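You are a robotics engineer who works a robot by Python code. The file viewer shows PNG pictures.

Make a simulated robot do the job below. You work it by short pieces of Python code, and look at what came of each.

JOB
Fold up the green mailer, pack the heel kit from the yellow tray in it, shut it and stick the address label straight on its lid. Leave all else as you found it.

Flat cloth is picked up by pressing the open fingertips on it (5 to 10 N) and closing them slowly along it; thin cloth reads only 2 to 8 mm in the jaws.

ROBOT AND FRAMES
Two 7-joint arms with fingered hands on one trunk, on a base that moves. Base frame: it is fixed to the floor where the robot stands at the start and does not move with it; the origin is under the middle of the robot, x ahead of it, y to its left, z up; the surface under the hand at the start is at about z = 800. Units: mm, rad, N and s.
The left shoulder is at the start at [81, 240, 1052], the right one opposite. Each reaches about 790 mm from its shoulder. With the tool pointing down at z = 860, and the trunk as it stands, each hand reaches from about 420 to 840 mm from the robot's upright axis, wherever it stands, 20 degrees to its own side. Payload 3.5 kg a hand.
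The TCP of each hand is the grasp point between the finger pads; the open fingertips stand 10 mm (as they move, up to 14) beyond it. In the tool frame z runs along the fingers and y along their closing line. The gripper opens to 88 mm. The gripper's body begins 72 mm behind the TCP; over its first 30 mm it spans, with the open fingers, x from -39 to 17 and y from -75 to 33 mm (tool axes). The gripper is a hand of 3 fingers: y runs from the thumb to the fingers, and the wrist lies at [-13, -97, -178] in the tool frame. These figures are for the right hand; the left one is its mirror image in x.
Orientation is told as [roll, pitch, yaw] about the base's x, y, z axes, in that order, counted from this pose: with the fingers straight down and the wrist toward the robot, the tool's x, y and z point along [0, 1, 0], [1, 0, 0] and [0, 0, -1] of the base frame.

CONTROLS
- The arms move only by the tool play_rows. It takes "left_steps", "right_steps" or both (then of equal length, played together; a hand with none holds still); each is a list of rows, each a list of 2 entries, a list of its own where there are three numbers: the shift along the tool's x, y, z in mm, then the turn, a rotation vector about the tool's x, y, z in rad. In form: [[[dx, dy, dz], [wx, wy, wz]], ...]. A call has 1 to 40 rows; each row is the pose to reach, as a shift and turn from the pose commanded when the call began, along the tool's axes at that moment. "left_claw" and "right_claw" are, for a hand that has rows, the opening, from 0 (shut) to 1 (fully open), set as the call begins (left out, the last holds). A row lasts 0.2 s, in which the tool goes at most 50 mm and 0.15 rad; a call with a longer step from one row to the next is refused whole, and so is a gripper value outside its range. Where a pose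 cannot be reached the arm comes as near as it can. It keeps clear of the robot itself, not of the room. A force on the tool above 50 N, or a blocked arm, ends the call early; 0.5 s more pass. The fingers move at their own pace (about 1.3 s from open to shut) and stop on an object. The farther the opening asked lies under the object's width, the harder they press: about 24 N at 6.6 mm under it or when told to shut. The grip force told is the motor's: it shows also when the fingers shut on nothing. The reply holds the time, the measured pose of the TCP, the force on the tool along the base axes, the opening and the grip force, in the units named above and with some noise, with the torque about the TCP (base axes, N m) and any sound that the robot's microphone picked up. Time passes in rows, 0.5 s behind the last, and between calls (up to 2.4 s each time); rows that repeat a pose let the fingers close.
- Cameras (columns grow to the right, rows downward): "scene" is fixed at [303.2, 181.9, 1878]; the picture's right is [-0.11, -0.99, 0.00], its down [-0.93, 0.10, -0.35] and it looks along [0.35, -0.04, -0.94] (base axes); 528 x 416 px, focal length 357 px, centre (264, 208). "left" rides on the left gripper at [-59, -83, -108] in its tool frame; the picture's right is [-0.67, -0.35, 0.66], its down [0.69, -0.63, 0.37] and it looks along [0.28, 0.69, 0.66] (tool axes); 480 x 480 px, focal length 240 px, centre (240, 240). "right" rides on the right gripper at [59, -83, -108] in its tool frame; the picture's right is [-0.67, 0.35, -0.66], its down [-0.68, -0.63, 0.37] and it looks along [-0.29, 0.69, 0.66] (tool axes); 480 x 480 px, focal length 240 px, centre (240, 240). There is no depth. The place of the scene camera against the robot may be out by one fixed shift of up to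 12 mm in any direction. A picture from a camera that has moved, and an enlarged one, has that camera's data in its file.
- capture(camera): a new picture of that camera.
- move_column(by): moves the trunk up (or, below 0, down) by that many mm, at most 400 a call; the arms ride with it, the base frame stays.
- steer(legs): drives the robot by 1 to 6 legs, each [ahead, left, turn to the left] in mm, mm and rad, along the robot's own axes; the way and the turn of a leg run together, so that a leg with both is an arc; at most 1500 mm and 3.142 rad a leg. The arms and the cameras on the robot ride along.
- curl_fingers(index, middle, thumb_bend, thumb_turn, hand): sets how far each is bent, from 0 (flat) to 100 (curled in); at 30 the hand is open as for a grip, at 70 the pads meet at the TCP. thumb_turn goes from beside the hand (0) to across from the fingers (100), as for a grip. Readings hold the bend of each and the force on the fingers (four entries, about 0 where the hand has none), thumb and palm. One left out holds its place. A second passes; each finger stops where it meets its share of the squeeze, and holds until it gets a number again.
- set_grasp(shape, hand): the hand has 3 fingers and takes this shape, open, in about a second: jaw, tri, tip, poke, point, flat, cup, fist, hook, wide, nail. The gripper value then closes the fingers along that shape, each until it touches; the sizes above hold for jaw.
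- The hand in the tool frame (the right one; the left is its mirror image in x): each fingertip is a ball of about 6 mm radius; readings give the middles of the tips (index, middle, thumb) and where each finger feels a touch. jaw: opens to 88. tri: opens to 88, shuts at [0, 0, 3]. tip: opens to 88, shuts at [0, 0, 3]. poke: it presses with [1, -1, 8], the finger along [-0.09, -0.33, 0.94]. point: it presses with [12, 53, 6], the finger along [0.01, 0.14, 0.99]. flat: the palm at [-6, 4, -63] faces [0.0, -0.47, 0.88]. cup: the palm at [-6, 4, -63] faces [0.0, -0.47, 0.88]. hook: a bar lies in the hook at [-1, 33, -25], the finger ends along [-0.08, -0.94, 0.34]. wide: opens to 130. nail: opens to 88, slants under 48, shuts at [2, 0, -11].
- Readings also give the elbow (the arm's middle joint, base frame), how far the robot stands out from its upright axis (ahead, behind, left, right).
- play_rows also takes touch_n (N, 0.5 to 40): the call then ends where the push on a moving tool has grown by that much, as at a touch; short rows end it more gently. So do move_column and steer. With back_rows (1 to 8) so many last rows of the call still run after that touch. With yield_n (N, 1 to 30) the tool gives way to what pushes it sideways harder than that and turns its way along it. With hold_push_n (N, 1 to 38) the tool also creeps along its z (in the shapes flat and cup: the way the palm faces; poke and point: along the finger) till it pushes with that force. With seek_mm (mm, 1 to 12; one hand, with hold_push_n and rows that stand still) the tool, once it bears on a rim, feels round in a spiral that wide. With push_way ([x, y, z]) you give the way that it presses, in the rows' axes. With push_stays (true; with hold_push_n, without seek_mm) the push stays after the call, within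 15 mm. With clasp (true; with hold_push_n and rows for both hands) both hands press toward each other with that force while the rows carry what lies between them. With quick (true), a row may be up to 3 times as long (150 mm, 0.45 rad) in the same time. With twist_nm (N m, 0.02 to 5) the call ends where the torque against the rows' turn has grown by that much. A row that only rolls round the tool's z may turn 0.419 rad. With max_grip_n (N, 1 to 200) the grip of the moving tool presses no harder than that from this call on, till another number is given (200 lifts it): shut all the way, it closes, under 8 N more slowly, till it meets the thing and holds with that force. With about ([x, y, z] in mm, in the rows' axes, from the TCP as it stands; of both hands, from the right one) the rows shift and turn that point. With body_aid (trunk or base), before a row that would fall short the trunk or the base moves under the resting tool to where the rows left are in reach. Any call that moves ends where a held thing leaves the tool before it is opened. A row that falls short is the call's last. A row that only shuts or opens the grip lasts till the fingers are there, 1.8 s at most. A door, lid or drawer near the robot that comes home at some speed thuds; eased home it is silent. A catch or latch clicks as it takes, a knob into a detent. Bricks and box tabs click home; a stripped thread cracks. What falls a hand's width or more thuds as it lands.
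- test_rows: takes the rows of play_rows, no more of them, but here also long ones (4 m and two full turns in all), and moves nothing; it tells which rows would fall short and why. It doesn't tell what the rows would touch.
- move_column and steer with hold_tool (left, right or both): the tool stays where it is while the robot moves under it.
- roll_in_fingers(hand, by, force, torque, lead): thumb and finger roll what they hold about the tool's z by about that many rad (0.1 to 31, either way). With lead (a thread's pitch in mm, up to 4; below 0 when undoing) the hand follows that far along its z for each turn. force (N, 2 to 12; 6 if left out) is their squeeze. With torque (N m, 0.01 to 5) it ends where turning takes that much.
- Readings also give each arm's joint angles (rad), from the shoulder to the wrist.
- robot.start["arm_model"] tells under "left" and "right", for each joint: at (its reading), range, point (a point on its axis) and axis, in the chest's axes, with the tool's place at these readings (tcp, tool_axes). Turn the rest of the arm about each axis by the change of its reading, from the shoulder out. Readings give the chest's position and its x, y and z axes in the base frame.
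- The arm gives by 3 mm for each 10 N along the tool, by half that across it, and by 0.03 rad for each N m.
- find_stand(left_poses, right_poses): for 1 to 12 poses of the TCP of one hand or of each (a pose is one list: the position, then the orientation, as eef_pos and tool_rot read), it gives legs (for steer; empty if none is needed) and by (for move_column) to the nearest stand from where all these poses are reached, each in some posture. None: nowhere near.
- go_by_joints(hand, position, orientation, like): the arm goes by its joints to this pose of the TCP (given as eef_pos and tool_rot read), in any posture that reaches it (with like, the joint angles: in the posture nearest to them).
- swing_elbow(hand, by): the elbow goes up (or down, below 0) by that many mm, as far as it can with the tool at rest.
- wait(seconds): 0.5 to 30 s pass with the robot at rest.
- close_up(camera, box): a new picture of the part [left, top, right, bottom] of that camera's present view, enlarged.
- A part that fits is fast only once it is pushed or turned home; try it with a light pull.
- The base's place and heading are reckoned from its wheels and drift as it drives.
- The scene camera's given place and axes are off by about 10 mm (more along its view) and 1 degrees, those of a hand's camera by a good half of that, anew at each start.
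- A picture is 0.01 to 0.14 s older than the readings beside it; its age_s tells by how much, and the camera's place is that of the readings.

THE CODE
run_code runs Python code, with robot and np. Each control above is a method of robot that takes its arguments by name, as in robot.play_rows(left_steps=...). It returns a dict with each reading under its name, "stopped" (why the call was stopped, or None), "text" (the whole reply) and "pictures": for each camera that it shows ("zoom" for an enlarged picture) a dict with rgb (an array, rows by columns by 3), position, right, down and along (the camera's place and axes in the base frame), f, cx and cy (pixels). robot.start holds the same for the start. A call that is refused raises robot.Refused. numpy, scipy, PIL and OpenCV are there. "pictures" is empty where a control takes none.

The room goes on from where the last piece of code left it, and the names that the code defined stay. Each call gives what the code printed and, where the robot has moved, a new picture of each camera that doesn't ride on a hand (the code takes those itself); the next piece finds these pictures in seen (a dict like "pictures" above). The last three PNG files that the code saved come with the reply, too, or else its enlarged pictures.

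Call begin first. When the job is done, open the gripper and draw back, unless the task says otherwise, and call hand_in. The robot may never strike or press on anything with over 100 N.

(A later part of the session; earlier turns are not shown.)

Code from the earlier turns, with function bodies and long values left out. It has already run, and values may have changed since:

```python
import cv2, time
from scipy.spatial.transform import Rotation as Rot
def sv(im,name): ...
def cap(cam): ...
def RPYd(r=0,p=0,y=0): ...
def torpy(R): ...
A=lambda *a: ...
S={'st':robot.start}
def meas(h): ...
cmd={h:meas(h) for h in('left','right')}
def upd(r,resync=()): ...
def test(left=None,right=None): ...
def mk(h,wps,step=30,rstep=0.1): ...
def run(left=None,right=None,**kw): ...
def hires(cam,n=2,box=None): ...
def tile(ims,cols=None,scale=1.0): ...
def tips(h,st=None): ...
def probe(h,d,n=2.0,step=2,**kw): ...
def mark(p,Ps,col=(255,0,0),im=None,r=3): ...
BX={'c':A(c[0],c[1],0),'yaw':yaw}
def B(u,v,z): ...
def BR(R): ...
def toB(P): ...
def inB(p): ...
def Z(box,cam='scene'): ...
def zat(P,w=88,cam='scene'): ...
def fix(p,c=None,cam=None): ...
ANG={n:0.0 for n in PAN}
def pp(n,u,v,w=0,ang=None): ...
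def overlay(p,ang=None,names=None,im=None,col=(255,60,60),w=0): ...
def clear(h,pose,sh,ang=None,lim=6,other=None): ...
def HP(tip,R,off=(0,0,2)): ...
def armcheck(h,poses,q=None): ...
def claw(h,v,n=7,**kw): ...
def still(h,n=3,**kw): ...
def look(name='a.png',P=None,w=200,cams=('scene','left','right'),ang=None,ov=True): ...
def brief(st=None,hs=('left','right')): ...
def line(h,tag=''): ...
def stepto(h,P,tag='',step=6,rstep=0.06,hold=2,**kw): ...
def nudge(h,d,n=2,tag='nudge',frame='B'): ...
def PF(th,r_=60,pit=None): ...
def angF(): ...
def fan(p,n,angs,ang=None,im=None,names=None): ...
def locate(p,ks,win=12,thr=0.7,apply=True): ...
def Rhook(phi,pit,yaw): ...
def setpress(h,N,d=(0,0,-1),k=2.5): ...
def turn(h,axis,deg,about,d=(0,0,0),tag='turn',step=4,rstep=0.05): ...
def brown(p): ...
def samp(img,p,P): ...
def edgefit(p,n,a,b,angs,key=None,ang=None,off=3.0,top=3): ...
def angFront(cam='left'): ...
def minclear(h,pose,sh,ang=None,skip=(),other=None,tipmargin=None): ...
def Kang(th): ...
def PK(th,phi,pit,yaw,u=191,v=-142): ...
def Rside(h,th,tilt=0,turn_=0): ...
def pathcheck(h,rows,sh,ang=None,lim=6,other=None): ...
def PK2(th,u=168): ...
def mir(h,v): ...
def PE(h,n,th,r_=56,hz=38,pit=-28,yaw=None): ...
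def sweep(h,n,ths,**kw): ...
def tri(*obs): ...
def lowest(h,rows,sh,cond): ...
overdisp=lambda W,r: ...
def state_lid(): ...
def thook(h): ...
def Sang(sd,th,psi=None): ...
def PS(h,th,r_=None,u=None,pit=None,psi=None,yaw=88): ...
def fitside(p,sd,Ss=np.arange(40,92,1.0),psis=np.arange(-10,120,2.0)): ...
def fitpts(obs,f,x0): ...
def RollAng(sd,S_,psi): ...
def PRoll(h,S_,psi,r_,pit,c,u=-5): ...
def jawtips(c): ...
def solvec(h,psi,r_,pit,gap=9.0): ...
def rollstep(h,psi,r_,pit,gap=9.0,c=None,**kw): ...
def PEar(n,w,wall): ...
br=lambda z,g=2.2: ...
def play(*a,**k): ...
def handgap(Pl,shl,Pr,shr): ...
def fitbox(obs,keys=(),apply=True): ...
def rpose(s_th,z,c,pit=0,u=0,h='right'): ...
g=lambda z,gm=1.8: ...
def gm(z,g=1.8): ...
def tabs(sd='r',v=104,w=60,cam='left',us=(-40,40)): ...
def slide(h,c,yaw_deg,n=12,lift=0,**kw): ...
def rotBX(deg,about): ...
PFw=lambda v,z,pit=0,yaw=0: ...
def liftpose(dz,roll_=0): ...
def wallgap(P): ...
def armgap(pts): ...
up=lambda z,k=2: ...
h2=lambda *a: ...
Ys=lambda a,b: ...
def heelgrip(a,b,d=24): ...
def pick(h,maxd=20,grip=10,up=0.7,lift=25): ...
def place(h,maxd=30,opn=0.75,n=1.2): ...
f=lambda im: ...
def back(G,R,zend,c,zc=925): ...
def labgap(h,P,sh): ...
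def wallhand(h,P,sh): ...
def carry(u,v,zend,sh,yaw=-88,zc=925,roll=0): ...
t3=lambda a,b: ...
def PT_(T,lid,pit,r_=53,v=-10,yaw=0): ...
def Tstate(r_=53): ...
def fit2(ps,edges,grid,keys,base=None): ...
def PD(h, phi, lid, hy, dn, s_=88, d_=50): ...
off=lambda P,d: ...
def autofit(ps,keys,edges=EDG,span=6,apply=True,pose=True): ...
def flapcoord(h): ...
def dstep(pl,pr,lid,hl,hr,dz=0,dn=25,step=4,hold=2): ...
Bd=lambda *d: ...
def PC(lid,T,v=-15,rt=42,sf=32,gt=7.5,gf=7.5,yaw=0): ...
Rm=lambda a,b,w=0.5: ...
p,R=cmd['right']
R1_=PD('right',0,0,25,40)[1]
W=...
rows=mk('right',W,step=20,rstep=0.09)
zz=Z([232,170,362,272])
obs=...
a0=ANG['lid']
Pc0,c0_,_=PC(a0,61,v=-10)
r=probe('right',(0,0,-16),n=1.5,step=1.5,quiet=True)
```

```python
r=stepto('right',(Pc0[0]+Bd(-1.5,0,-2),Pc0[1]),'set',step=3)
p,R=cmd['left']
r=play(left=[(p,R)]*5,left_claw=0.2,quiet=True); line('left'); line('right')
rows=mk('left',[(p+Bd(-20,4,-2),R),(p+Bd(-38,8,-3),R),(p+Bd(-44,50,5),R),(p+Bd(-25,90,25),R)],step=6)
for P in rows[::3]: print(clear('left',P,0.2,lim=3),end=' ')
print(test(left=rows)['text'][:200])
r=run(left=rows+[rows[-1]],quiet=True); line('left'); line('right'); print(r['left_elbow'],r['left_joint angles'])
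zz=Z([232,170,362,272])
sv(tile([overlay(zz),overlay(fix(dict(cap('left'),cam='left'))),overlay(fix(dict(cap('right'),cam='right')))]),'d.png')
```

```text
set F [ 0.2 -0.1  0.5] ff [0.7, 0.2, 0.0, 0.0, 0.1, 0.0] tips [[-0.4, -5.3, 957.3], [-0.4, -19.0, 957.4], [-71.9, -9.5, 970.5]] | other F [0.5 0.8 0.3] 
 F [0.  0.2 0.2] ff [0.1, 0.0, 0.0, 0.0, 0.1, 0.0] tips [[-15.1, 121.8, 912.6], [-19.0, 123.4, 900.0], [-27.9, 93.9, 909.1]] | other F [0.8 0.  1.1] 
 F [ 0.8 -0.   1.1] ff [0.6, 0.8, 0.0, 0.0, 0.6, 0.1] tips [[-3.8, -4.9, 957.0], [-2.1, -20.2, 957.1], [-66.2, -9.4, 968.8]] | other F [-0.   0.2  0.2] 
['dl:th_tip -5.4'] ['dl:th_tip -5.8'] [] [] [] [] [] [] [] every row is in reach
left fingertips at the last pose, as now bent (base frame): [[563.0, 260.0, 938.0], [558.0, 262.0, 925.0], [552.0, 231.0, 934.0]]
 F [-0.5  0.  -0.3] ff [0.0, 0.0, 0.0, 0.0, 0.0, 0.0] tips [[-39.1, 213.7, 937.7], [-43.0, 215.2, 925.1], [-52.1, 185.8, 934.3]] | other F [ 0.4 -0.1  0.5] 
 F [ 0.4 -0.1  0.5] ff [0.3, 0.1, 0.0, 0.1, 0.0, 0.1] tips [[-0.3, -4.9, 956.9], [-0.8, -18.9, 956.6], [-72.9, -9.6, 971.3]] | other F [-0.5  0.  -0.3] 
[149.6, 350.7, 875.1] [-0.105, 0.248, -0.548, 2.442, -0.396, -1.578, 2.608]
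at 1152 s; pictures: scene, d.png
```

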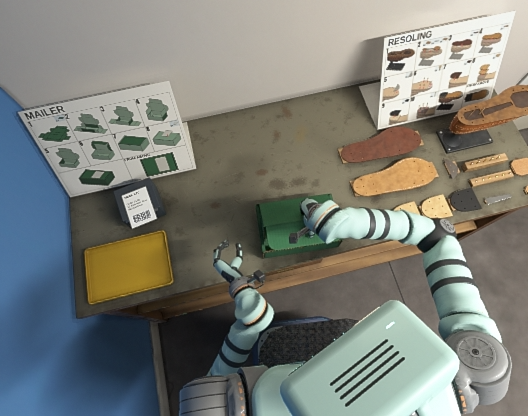

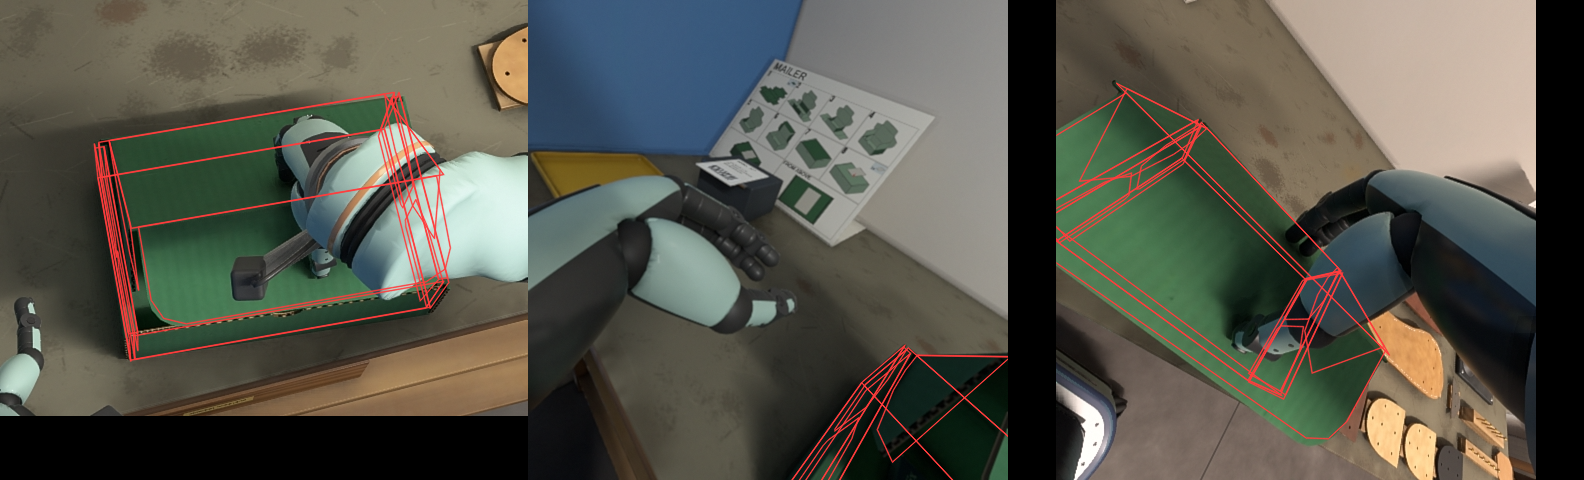

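```python
Rb=BR(RPYd(-15,-12,-87)); PBs=HP(B(84,15,826),Rb,(0,0,2))
p,R=cmd['left']; R1_=PD('left',0,0,20,40)[1]
W=[(B(10,225,950),Rm(R,R1_,0.6)),(B(70,210,960),Rm(R1_,Rb,0.4)),(B(115,120,930),Rb),(B(105,20,890),Rb),(PBs[0]+Bd(12,0,0),Rb)]
rows=mk('left',W,step=22,rstep=0.09); print(len(rows),test(left=rows[:40])['text'][:300]); pathcheck('left',rows,0.7,lim=8,other=(cmd['right'],0.68)); armcheck('left',rows[::4]+[rows[-1]])
print(clear('left',PBs,0.7,lim=15))
```

```text
41 every row is in reach
left fingertips at the last pose, as now bent (base frame): [[712.0, 60.0, 850.0], [725.0, 60.0, 845.0], [713.0, 90.0, 842.0]]
 path left 41 rows; close: [] ... 
  q [-0.07  0.3  -0.49  2.44 -0.27 -1.54  2.54] e 0.0 0.00 el [163. 370. 877.] wr [422. 238. 984.]
  q [ 0.03  0.57 -0.29  2.43  0.22 -1.4   2.32] e 0.0 0.00 el [202. 449. 909.] wr [ 460.  292. 1003.]
  q [ 0.13  0.89 -0.25  2.31  0.53 -1.07  2.1 ] e 0.0 0.00 el [236. 520. 972.] wr [ 501.  332. 1015.]
  q [ 0.3   1.16 -0.4   2.14  0.75 -0.65  1.74] e 0.0 0.00 el [ 272.  559. 1045.] wr [ 541.  357. 1021.]
  q [ 0.91  1.44 -1.13  1.94  1.36 -0.12  0.98] e 0.0 0.00 el [ 336.  565. 1158.] wr [ 589.  374. 1031.]
  q [ 0.79  1.22 -0.81  1.69  2.24 -0.61  0.02] e 0.0 0.00 el [ 358.  544. 1101.] wr [ 637.  371. 1036.]
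  q [ 0.9   1.02 -0.77  1.44  2.39 -1.   -0.23] e 0.0 0.00 el [ 401.  505. 1078.] wr [ 681.  347. 1035.]
  q [ 1.05  0.84 -0.8   1.16  2.49 -1.35 -0.43] e 0.0 0.00 el [ 447.  453. 1078.] wr [ 723.  314. 1037.]
  q [ 1.23  0.63 -0.85  0.8   2.56 -1.69 -0.63] e 0.0 0.00 el [ 488.  384. 1094.] wr [ 760.  272. 1040.]
  q [ 1.25  0.45 -0.89  0.73  2.45 -1.54 -0.67] e 0.0 0.00 el [ 496.  332. 1079.] wr [ 757.  191. 1008.]
  q [ 1.22  0.27 -0.88  0.47  2.4  -1.48 -0.87] e 0.1 0.00 el [ 490.  284. 1056.] wr [748. 166. 938.]
  q [ 1.22  0.27 -0.88  0.47  2.4  -1.48 -0.87] e 0.1 0.00 el [ 490.  284. 1056.] wr [748. 166. 938.]
['base:th_tip 12.6', 'K:ix_tip -1.5', 'lid:th 2.3', 'dl:cam 9.3', 'table:th_tip 13.5']
at 1152 s; pictures: scene
```

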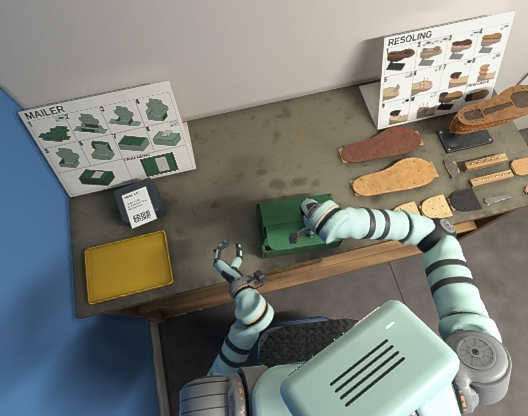

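```python
Rb=BR(RPYd(-19,-12,-88)); PBs=HP(B(84,18,838),Rb,(0,0,2)); print(clear('left',PBs,0.7,lim=15))
W=[(B(20,215,950),Rm(R,R1_,0.6)),(B(75,170,950),Rm(R1_,Rb,0.4)),(B(112,100,925),Rb)]
rows=mk('left',W,step=18,rstep=0.07); print(len(rows),test(left=rows[:40])['text'][:100]); pathcheck('left',rows,0.7,lim=8,other=(cmd['right'],0.68))
r=run(left=rows+[rows[-1]]*2,left_claw=0.7,max_grip_n=200,quiet=True); line('left'); print(r['left_elbow'],r['left_joint angles'])
if np.linalg.norm(meas('left')[0]-W[-1][0])<6:
    rows=mk('left',[(B(105,20,880),Rb),(PBs[0]+Bd(10,0,0),Rb)],step=15); print(test(left=rows)['text'][:100])
    r=run(left=rows+[rows[-1]]*2,quiet=True); line('left'); print(r['left_elbow'],r['left_joint angles'])
sv(tile([overlay(zat(B(20,0,880),w=150)),overlay(fix(dict(cap('left'),cam='left'))),overlay(fix(dict(cap('right'),cam='right')))]),'d.png')
```

```text
['K:ix_tip -2.2', 'lid:ix 2.7']
41 every row is in reach
left fingertips at the last pose, as now bent (base frame): [[717.0, 147.0, 92
 path left 41 rows; close: [] ... 
 F [0.2 0.1 0.1] ff [0.0, 0.0, 0.0, 0.0, 0.0, 0.0] tips [[107.0, 63.8, 931.1], [120.3, 63.5, 925.9], [108.4, 135.5, 915.1]] | other F [ 0.  -0.2  0.5] 
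[491.9, 359.8, 1091.2] [1.251, 0.539, -0.785, 0.717, 2.548, -1.799, -0.555]
every row is in reach
left fingertips at the last pose, as now bent (base frame): [[709.0, 39.0, 846
 F [-0.1 -0.   0. ] ff [0.0, 0.0, 0.0, 0.0, 0.1, 0.0] tips [[90.4, -19.9, 844.9], [103.8, -20.2, 839.7], [91.9, 51.8, 828.9]] | other F [0.6 0.1 0.6] 
[497.1, 272.1, 1068.1] [1.26, 0.239, -0.784, 0.386, 2.389, -1.637, -0.796]
at 1166 s; pictures: scene, d.png
```

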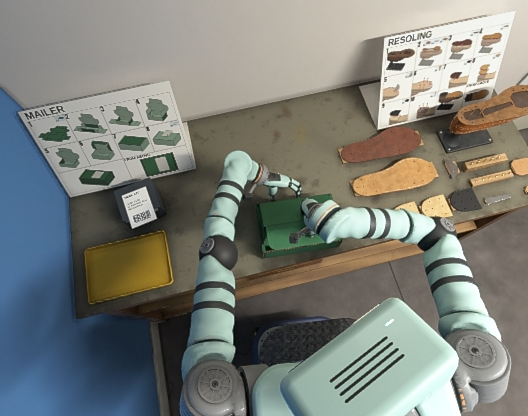

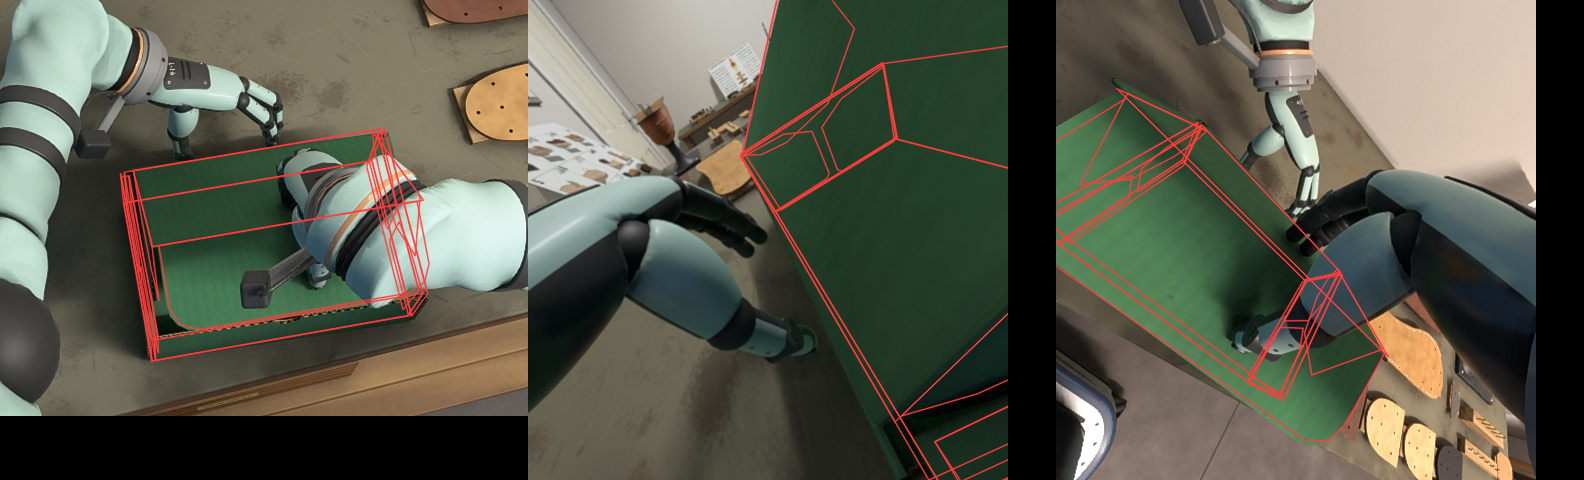

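```python
nudge('left',(-7.5,-3,0))
def Cstate():
    t=toB(tips('right')); fi=t[:2]; th=t[2]; H=toB(pp('lid',147.3,0))
    bs=[]
    for q in fi:
        d=A(H[0]-q[0],q[2]-H[2]); bs.append(np.degrees(np.arctan2(d[1],d[0])-np.arcsin(7.5/np.linalg.norm(d))))
    b=min(bs); Th=A(H[0]-144.4*np.cos(np.radians(b)),H[2]+144.4*np.sin(np.radians(b)))
    d=A(Th[0]-th[0],th[2]-Th[1]); ang=np.degrees(np.arctan2(d[1],d[0])-np.arcsin(7.5/np.linalg.norm(d)))
    lid=180-ANG['K']-b; T=b-ang; tip=toB(pp('T',359,0,-1.5,{'lid':lid,'T':T}))
    return round(lid,1),round(T,1),'r %.0f'%np.linalg.norm(d),np.round(tip[[0,2]],1).tolist()
print(Cstate())
def cstep(lid,T,**kw):
    P,c,pit=PC(lid,T,v=-10,**kw); r=stepto('right',P,f'{lid},{T} c={c:.2f}',step=3,rstep=0.04,right_claw=c); print('     ',Cstate(),'left ff',r['left_finger forces'],r['right_joint angles']); return r
for s in [(48,70),(49.5,79),(51,88)]:
    r=cstep(*s)
    if r['stopped']: break
cs=Cstate(); a={'lid':cs[0],'T':cs[1]}
sv(tile([overlay(zat(B(0,0,880),w=120),a),overlay(fix(dict(cap('right'),cam='right')),a)]),'d.png')
```

```text
nudge F [-0.3  0.  -0.3] ff [0.1, 0.0, 0.0, 0.0, 0.0, 0.0] tips [[83.3, -21.5, 845.4], [96.6, -21.8, 840.2], [84.8, 50.2, 829.4]] | other F [0.7 0.  0.5] 
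(np.float64(47.8), np.float64(56.0), 'r 43', [-95.4, 960.6])
48,70 c=0.66 F [ 0.8 -0.7  1.8] ff [0.7, 0.6, 0.0, 0.0, 1.0, 0.0] tips [[-5.5, -5.5, 958.4], [-3.8, -20.0, 957.2], [-67.6, -10.5, 961.6]] | other F [-0.1 -0.2 -0.2] 
      (np.float64(49.0), np.float64(69.4), 'r 38', [-92.0, 942.3]) left ff [0.0, 0.1, 0.0, 0.0, 0.0, 0.0] [1.124, 0.469, -0.913, 2.08, 1.539, -2.438, 2.267]
49.5,79 c=0.63 F [-0.1 -0.1  2. ] ff [0.0, 0.1, 0.0, 0.0, 2.2, 0.0] tips [[-2.9, -5.2, 955.3], [-3.8, -19.2, 954.0], [-70.6, -9.5, 950.4]] | other F [ 0.1 -0.2 -0.2] 
      (np.float64(50.1), np.float64(78.7), 'r 42', [-87.5, 929.8]) left ff [0.0, 0.0, 0.0, 0.0, 0.0, 0.0] [1.077, 0.468, -0.949, 2.14, 1.37, -2.419, 2.251]
51,88 c=0.60 F [-0.8 -0.3  2.1] ff [0.0, 0.0, 0.0, 0.0, 2.3, 0.0] tips [[-6.5, -3.8, 953.9], [-5.9, -17.9, 953.4], [-71.9, -8.4, 943.5]] | other F [0.2 0.2 0. ] 
      (np.float64(51.0), np.float64(83.2), 'r 44', [-85.0, 923.0]) left ff [0.1, 0.2, 0.0, 0.0, 0.0, 0.0] [1.037, 0.475, -1.016, 2.194, 1.166, -2.375, 2.238]
at 1171 s; pictures: scene, d.png
```

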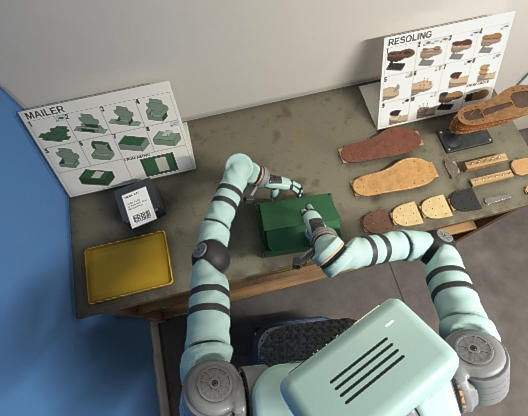

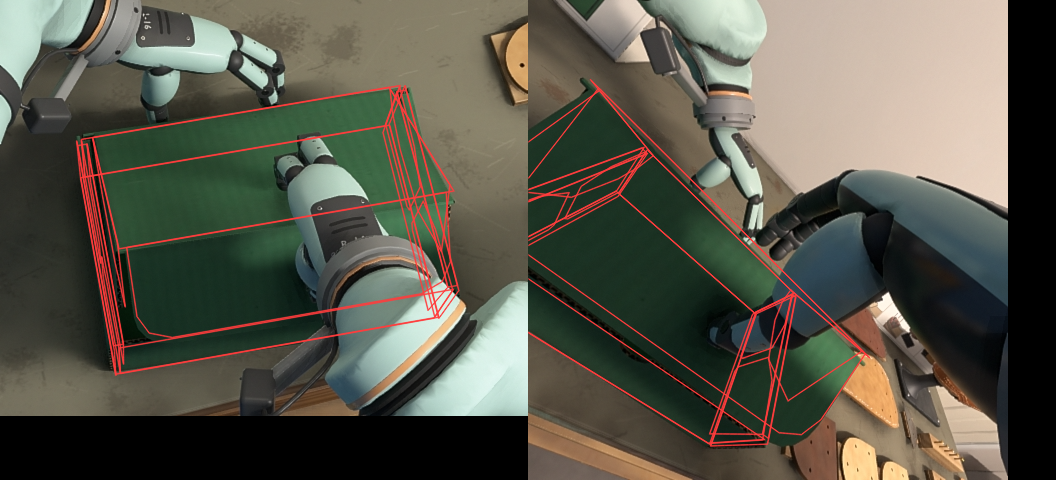

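```python
zz=Z([232,170,362,272]); S['zz']=zz
pr_=hires('right',2); pl_=fix(dict(cap('left'),cam='left'))
sv(cv2.resize(gm(zz,1.4),None,fx=3,fy=3,interpolation=cv2.INTER_CUBIC),'a.png'); sv(gm(pr_,1.6),'b.png'); print(S['st']['right_touch'])
```

```text
[None, None, [-0.1, -30.4, 6.5]]
at 1171 s; pictures: a.png, b.png
```

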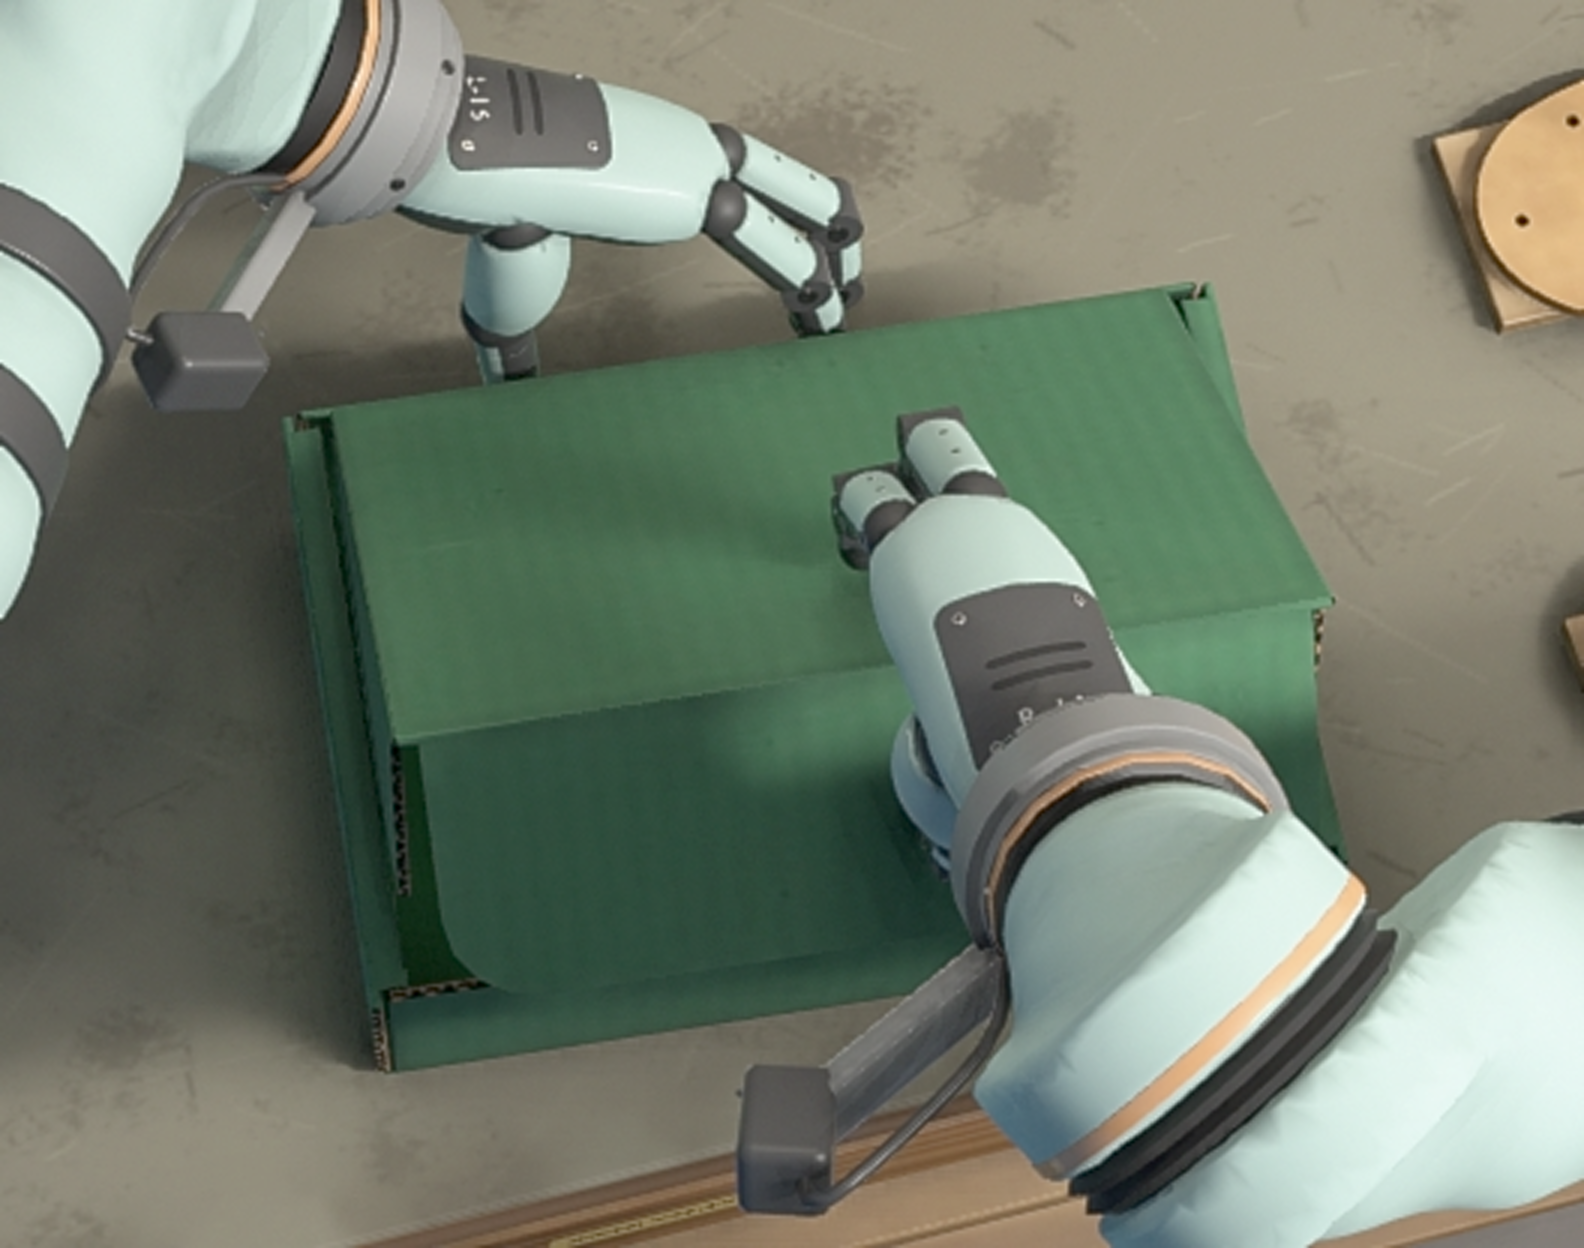

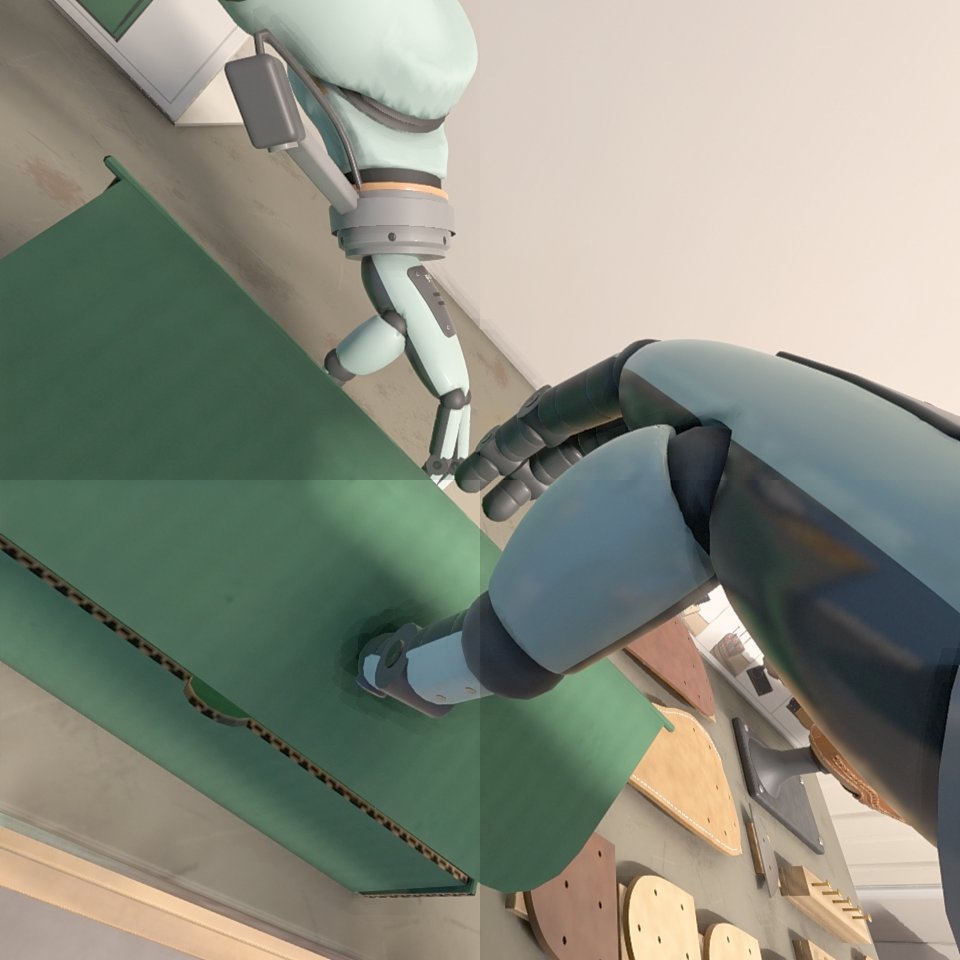

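```python
ANG.update(lid=52,T=82)
obs=[(zz,'K',147.3,112.7,t3(296,416)),(zz,'K',147.3,-112.7,t3(1200,289)),(zz,'Sl',75,189.3,t3(285,420)),(zz,'Sr',75,-189.3,t3(1212,287)),(zz,'F',-147.3,112.7,t3(388,997)),(zz,'Sl',-75,189.3,t3(376,1007)),(zz,'Sl',-75,116,t3(384,1069)),
(zz,'lid',291.7,104.8,t3(394,740)),(zz,'lid',291.7,-104.8,t3(1334,600)),(pr_,'lid',291.7,104.8,(107,160)),(pr_,'lid',291.7,-104.8,(672,729)),(pr_,'F',-147.3,-112.7,(470,884))]
fitbox(obs,keys=('K','F','lid'))
def thumbT():
    th=toB(tips('right'))[2]; Th=toB(pp('lid',291.7,0)); b=180-ANG['K']-ANG['lid']
    d=A(Th[0]-th[0],th[2]-Th[2]); ang=np.degrees(np.arctan2(d[1],d[0])-np.arcsin(7.5/np.linalg.norm(d))); return b-ang,np.sqrt(d@d-7.5**2)
print(thumbT(),toB(tips('right')),toB(tips('left')))
ANG['T']=thumbT()[0]
sv(tile([cv2.resize(overlay(zz),None,fx=1.8,fy=1.8),cv2.resize(overlay(pr_),None,fx=0.78,fy=0.78)]),'a.png')
```

```text
fitbox d [-0.24  3.73] deg -1.65 {'K': np.float64(92.3), 'F': np.float64(89.2), 'lid': np.float64(48.0)} res mm [-1.4  4.3 -4.1  4.6 -2.4  0.2 -4.6  1.  -3.   2.2 -3.5  0.1 -4.3  1.6 -2.9  1.4 -3.3  2.5 11.5 11.3  3.5  2.2  3.1 -0.4]
(np.float64(87.57818100878802), np.float64(38.57436822244556)) [[ -6.09  -7.7  953.9 ]
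 [ -5.08 -21.77 953.43]
 [-71.32 -14.17 943.47]] [[ 83.33 -23.02 845.69]
 [ 96.66 -22.93 840.46]
 [ 82.71  48.74 829.69]]
at 1171 s; pictures: a.png
```

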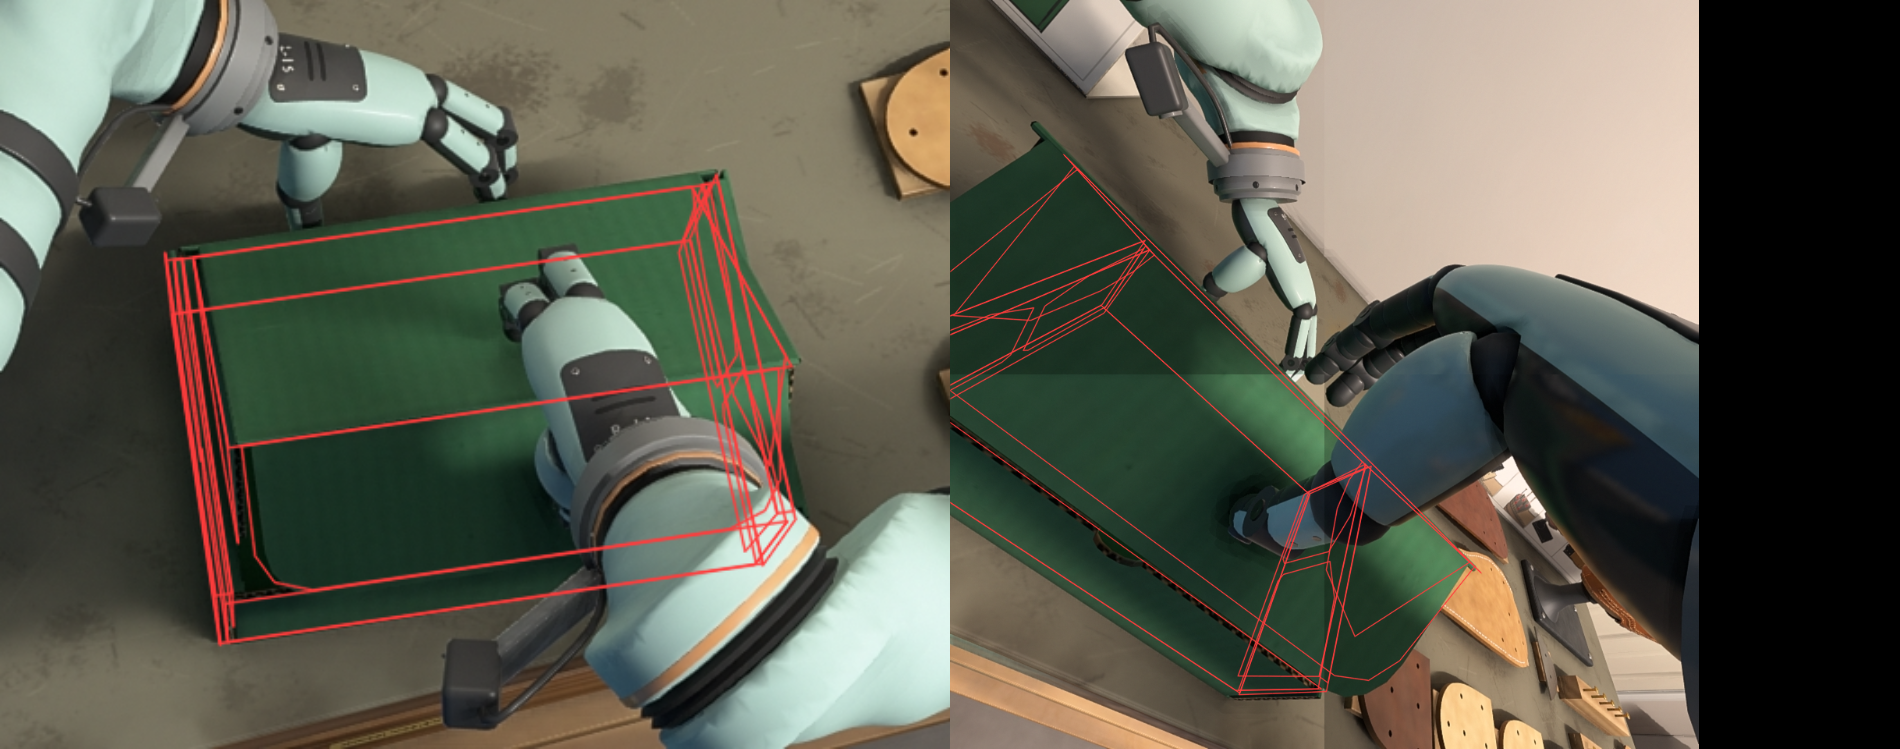

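```python
ANG.update(K=89,F=90,lid=51)
fitbox([o for i,o in enumerate(obs) if i!=9],keys=('K','F','lid'))
print(thumbT(),toB(tips('right')),toB(tips('left')))
ANG['T']=thumbT()[0]; print(toB(pp('T',359,0,-1.5)))
sv(tile([cv2.resize(overlay(zz),None,fx=1.8,fy=1.8),cv2.resize(overlay(pr_),None,fx=0.78,fy=0.78)]),'a.png')
```

```text
fitbox d [ 0.02 -2.79] deg -0.15 {'K': np.float64(88.3), 'F': np.float64(89.7), 'lid': np.float64(53.6)} res mm [ 0.8 -1.1 -2.1 -0.4  0.5 -0.5 -1.5  0.9 -0.5  0.9 -0.9 -0.6 -1.7  0.9 -0.6 -0.9 -1.7  0.7  1.8  1.9  5.5  0.6]
(np.float64(80.10521868316849), np.float64(39.14332672701659)) [[ -6.1   -4.92 953.9 ]
 [ -5.05 -18.99 953.43]
 [-71.31 -11.56 943.47]] [[ 83.36 -20.01 845.69]
 [ 96.69 -19.89 840.46]
 [ 82.56  51.74 829.69]]
[-88.24  -0.   920.18]
at 1171 s; pictures: a.png
```

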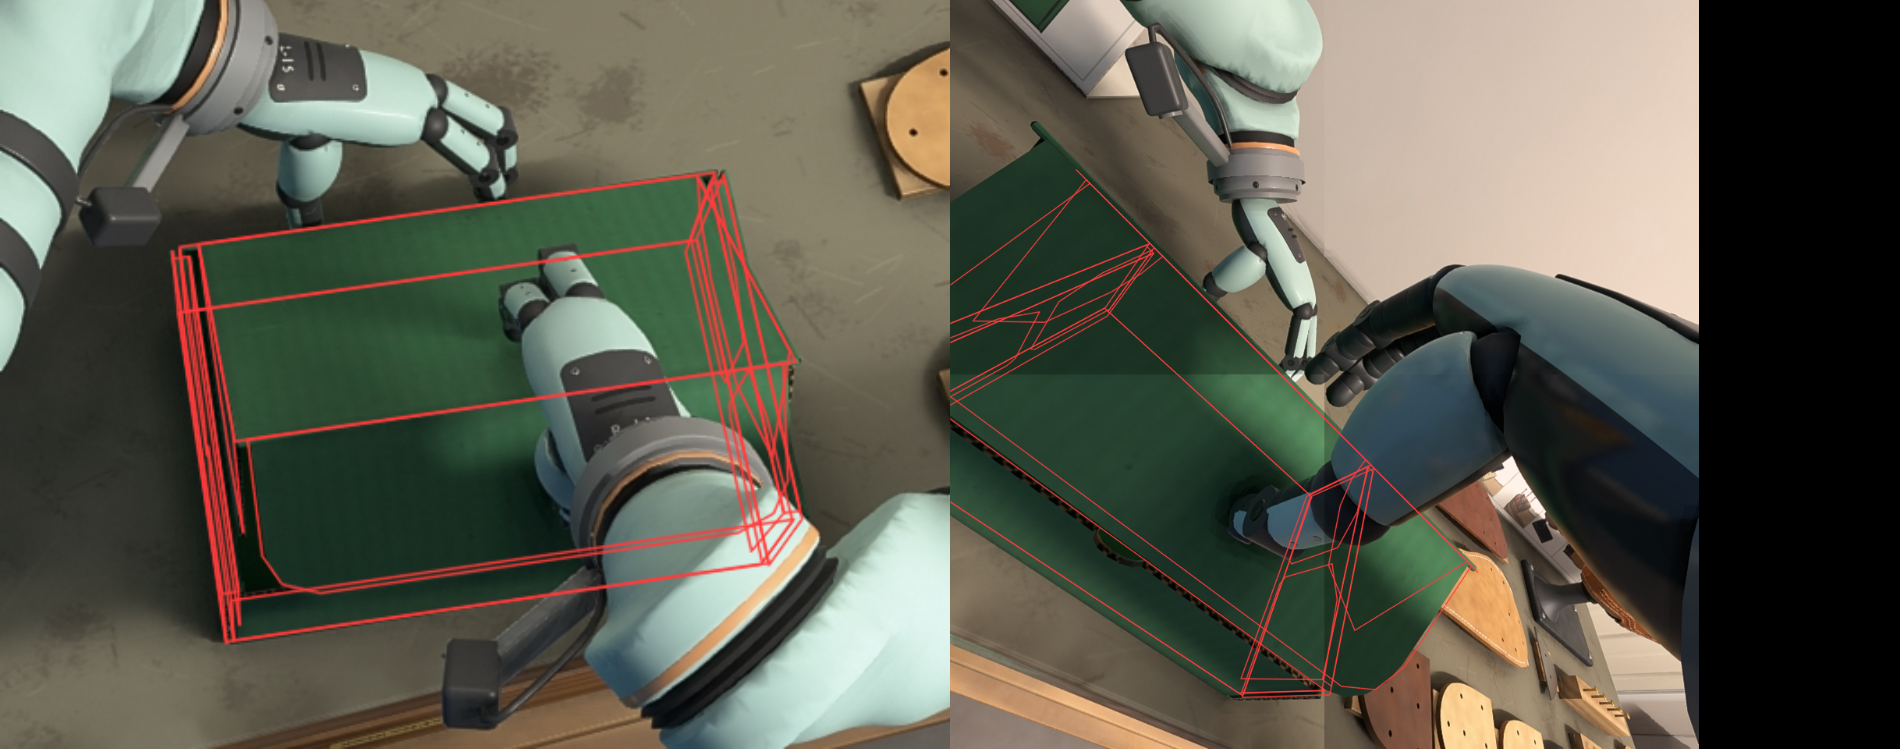

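```python
for nm,a,b in [('lidL',t3(394,740),(107,160)),('lidR',t3(1334,600),(672,729))]:
    X,e=tri((zz,a),(pr_,b)); print(nm,np.round(toB(X),1),e)
print(toB(pp('lid',291.7,104.8)),toB(pr_['position']),toB(meas('right')[0]),toB(cmd['right'][0]))
r=still('right'); print(toB(meas('right')[0]),np.degrees(torpy(meas('right')[1])),np.degrees(torpy(cmd['right'][1])))
p2=fix(dict(cap('right'),cam='right')); print(toB(p2['position']))
im=mark(p2,list(tips('right'))+list(tips('left')),im=overlay(p2))
sv(cv2.resize(im,None,fx=2,fy=2),'a.png')
```

```text
lidL [-45.  107.9 974.3] [4.8, 4.8]
lidR [ -35.1 -106.8  961.6] [1.0, 1.0]
[-37.19 104.8  964.06] [-139.79   42.29 1044.8 ] [-37.56 -11.07 951.3 ] [-36.76 -12.1  949.91]
[-37.67 -11.26 951.2 ] [  0.29 -10.26   3.84] [  0.   -10.1    3.77]
[-135.19   31.09 1041.11]
at 1172 s; pictures: scene, a.png
```

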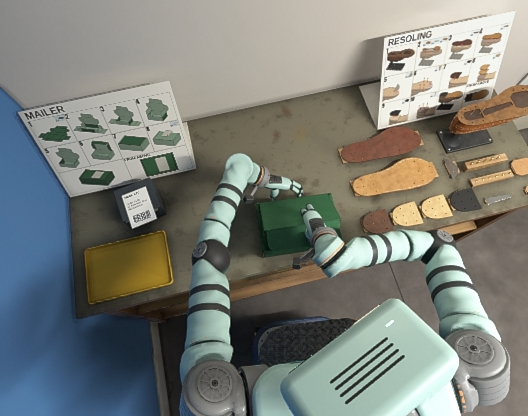

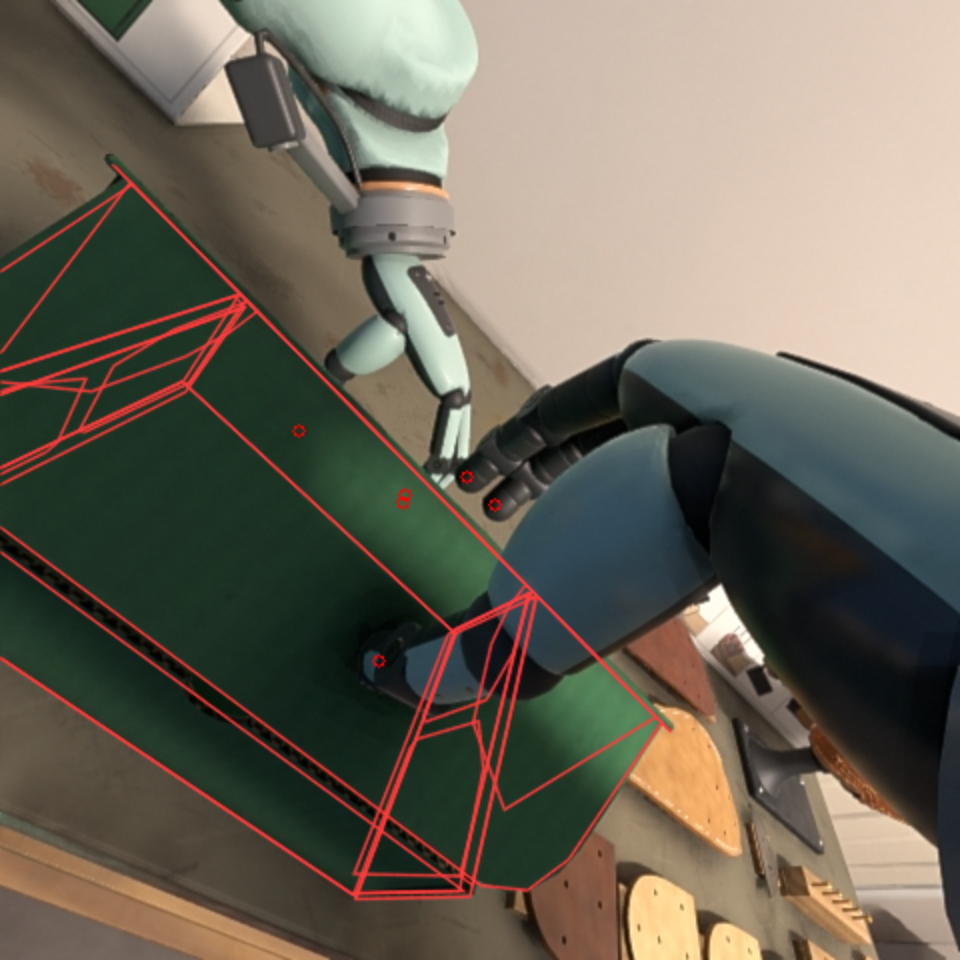

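```python
def tstep(lid,T,gf=9.5,gt=6.5,rt=39):
    P,c,pit=PC(lid,T,v=-11,rt=rt,gt=gt,gf=gf); r=stepto('right',P,f'{lid},{T} c={c:.2f} p={pit}',step=3,rstep=0.04,right_claw=c)
    th=toB(tips('right'))[2]; Th=None
    # lid and tuck from the thumb alone, if it has not slipped
    H=toB(pp('lid',147.3,0)); d=A(H[0]-th[0],th[2]-H[2]); r2=np.hypot(rt,7.5); L=np.linalg.norm(d)
    g=np.degrees(np.arccos((L*L-144.4**2-r2**2)/(2*144.4*r2))); b=np.degrees(np.arctan2(d[1],d[0]))+np.degrees(np.arctan2(r2*np.sin(np.radians(g)),144.4+r2*np.cos(np.radians(g))))
    a={'lid':180-ANG['K']-b,'T':g+np.degrees(np.arctan2(7.5,rt))}; S['a']=a
    print('      ',{k:round(v,1) for k,v in a.items()},'tip',np.round(toB(pp('T',359,0,-1.5,a)),1),'left ff',r['left_finger forces']); return r
for s in [(53.5,88),(53.5,96),(54,103)]:
    r=tstep(*s)
    if r['stopped']: break
a=S['a']
sv(tile([cv2.resize(overlay(Z([232,170,362,272]),a),None,fx=1.8,fy=1.8),cv2.resize(overlay(fix(dict(cap('right'),cam='right')),a),None,fx=1.56,fy=1.56)]),'d.png')
```

```text
53.5,88 c=0.58 p=-12.2 F [-1.8 -0.5  1.6] ff [0.0, 0.0, 0.0, 0.0, 3.0, 0.0] tips [[-5.4, -7.0, 953.6], [-6.1, -21.2, 952.6], [-68.9, -13.3, 941.2]] | other F [0.6 0.  0. ] 
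       {'lid': np.float64(53.3), 'T': np.float64(85.3)} tip [-83.8   0.  916.5] left ff [0.4, 0.0, 0.0, 0.0, 0.5, 0.0]
53.5,96 c=0.55 p=-16.7 F [-2.1 -0.8  1.9] ff [0.0, 0.0, 0.0, 0.1, 2.8, 0.0] tips [[-4.9, -6.2, 952.8], [-5.1, -20.8, 952.2], [-64.7, -11.8, 935.3]] | other F [ 2.1  0.9 -0.5] 
       {'lid': np.float64(53.6), 'T': np.float64(95.2)} tip [-75.1  -0.  908.3] left ff [1.0, 0.0, 0.0, 0.1, 1.1, 0.0]
54,103 c=0.52 p=-21.2 F [-3.7 -0.3  2.2] ff [0.0, 0.1, 0.0, 0.0, 3.4, 0.1] tips [[-8.6, -6.6, 952.2], [-6.8, -21.4, 951.1], [-63.9, -12.7, 931.4]] | other F [2.5 0.8 0. ] 
       {'lid': np.float64(54.5), 'T': np.float64(98.7)} tip [-72.1  -0.  903.7] left ff [0.9, 0.0, 0.1, 0.0, 1.5, 0.0]
at 1175 s; pictures: scene, d.png
```

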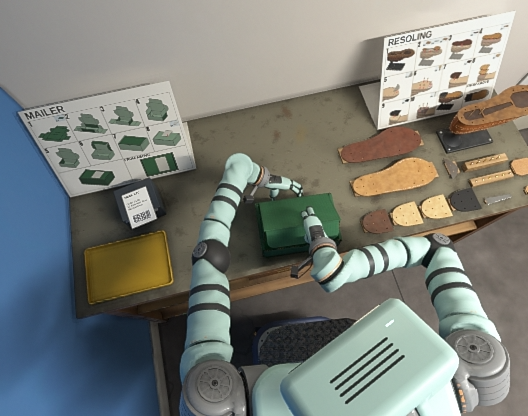

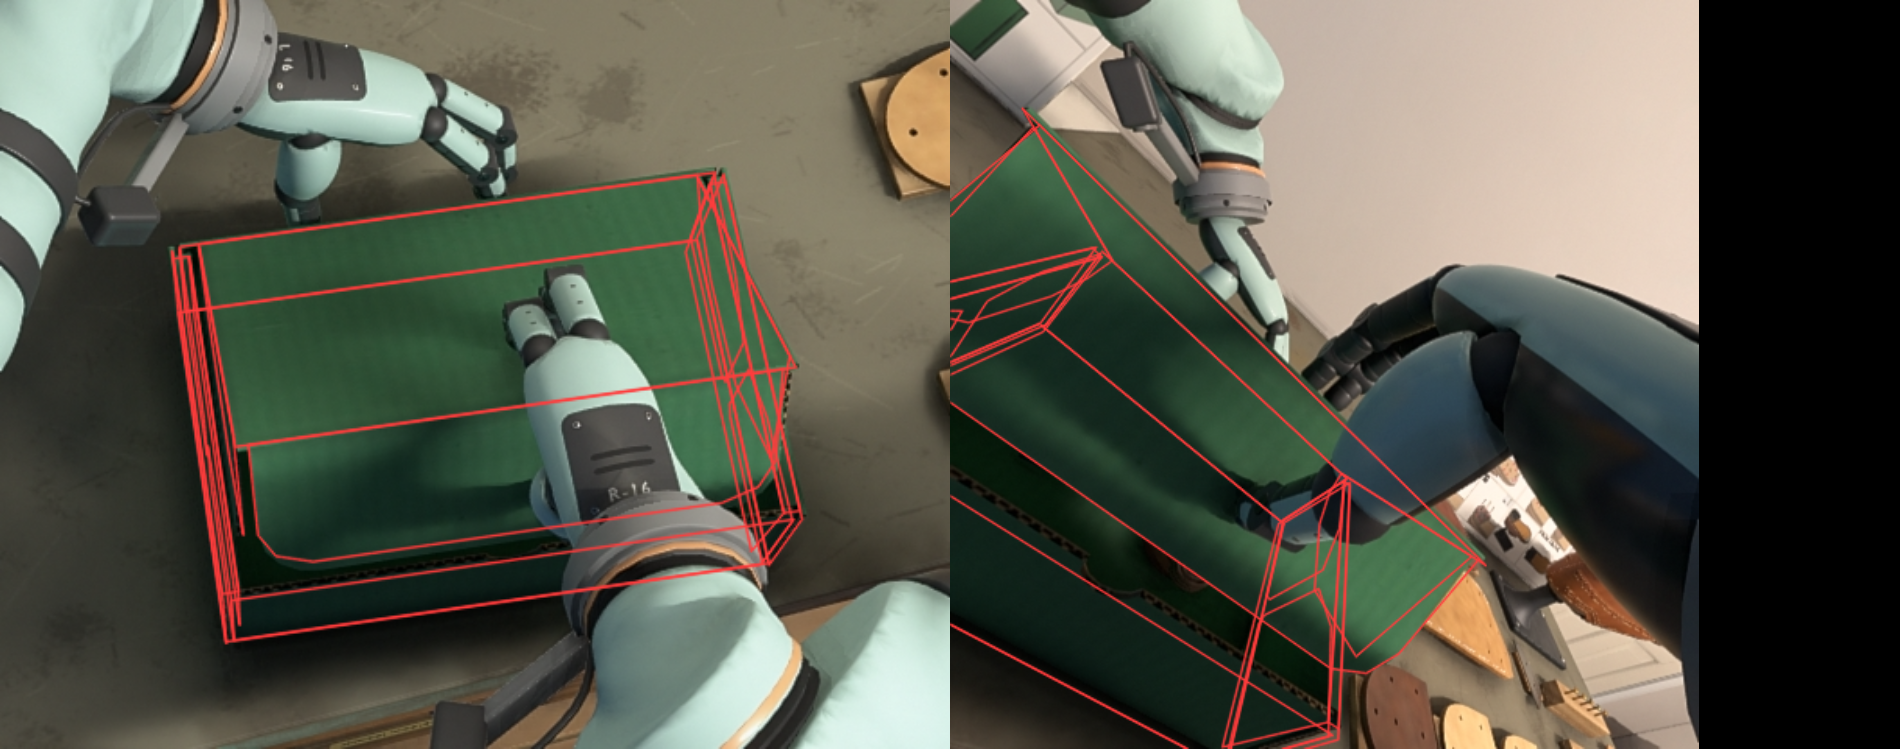

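```python
for s in [(56,109),(59,110),(62,110)]:
    r=tstep(*s,gf=7.5)
    if r['stopped']: break
a=S['a']
z1=zat(B(-72,60,880),w=44); z2=zat(B(-72,0,880),w=130,cam='right')
sv(tile([cv2.resize(overlay(Z([232,170,362,272]),a),None,fx=1.2,fy=1.2),gm(z1,1.8),gm(z2,2.2)]),'d.png')
```

```text
56,109 c=0.47 p=-25.6 F [-3.1 -0.4  2.6] ff [0.0, 0.1, 0.0, 0.0, 3.5, 0.1] tips [[-8.4, -7.4, 947.7], [-10.2, -20.6, 947.5], [-60.4, -11.8, 925.7]] | other F [ 3.1  0.4 -0.1] 
       {'lid': np.float64(55.6), 'T': np.float64(106.6)} tip [-64.1   0.  897. ] left ff [1.2, 0.1, 0.0, 0.0, 1.6, 0.0]
59,110 c=0.47 p=-29.2 F [-3.8 -0.8  2.5] ff [0.1, 0.0, 0.0, 0.0, 3.9, 0.0] tips [[-13.1, -6.7, 942.8], [-14.8, -20.0, 942.5], [-61.2, -10.9, 917.4]] | other F [ 2.6 -0.1  0. ] 
       {'lid': np.float64(58.7), 'T': np.float64(109.4)} tip [-62.1   0.  888.5] left ff [1.1, 0.0, 0.0, 0.0, 1.7, 0.0]
62,110 c=0.47 p=-32.2 F [-2.5 -0.5  2.3] ff [0.0, 0.1, 0.0, 0.0, 2.6, 0.0] tips [[-17.6, -8.0, 939.1], [-19.2, -21.3, 938.8], [-64.1, -12.6, 911.0]] | other F [3.3 0.6 0.1] 
       {'lid': np.float64(61.5), 'T': np.float64(107.8)} tip [-64.4  -0.  882.1] left ff [1.8, 0.1, 0.1, 0.1, 1.4, 0.0]
at 1179 s; pictures: scene, d.png
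```

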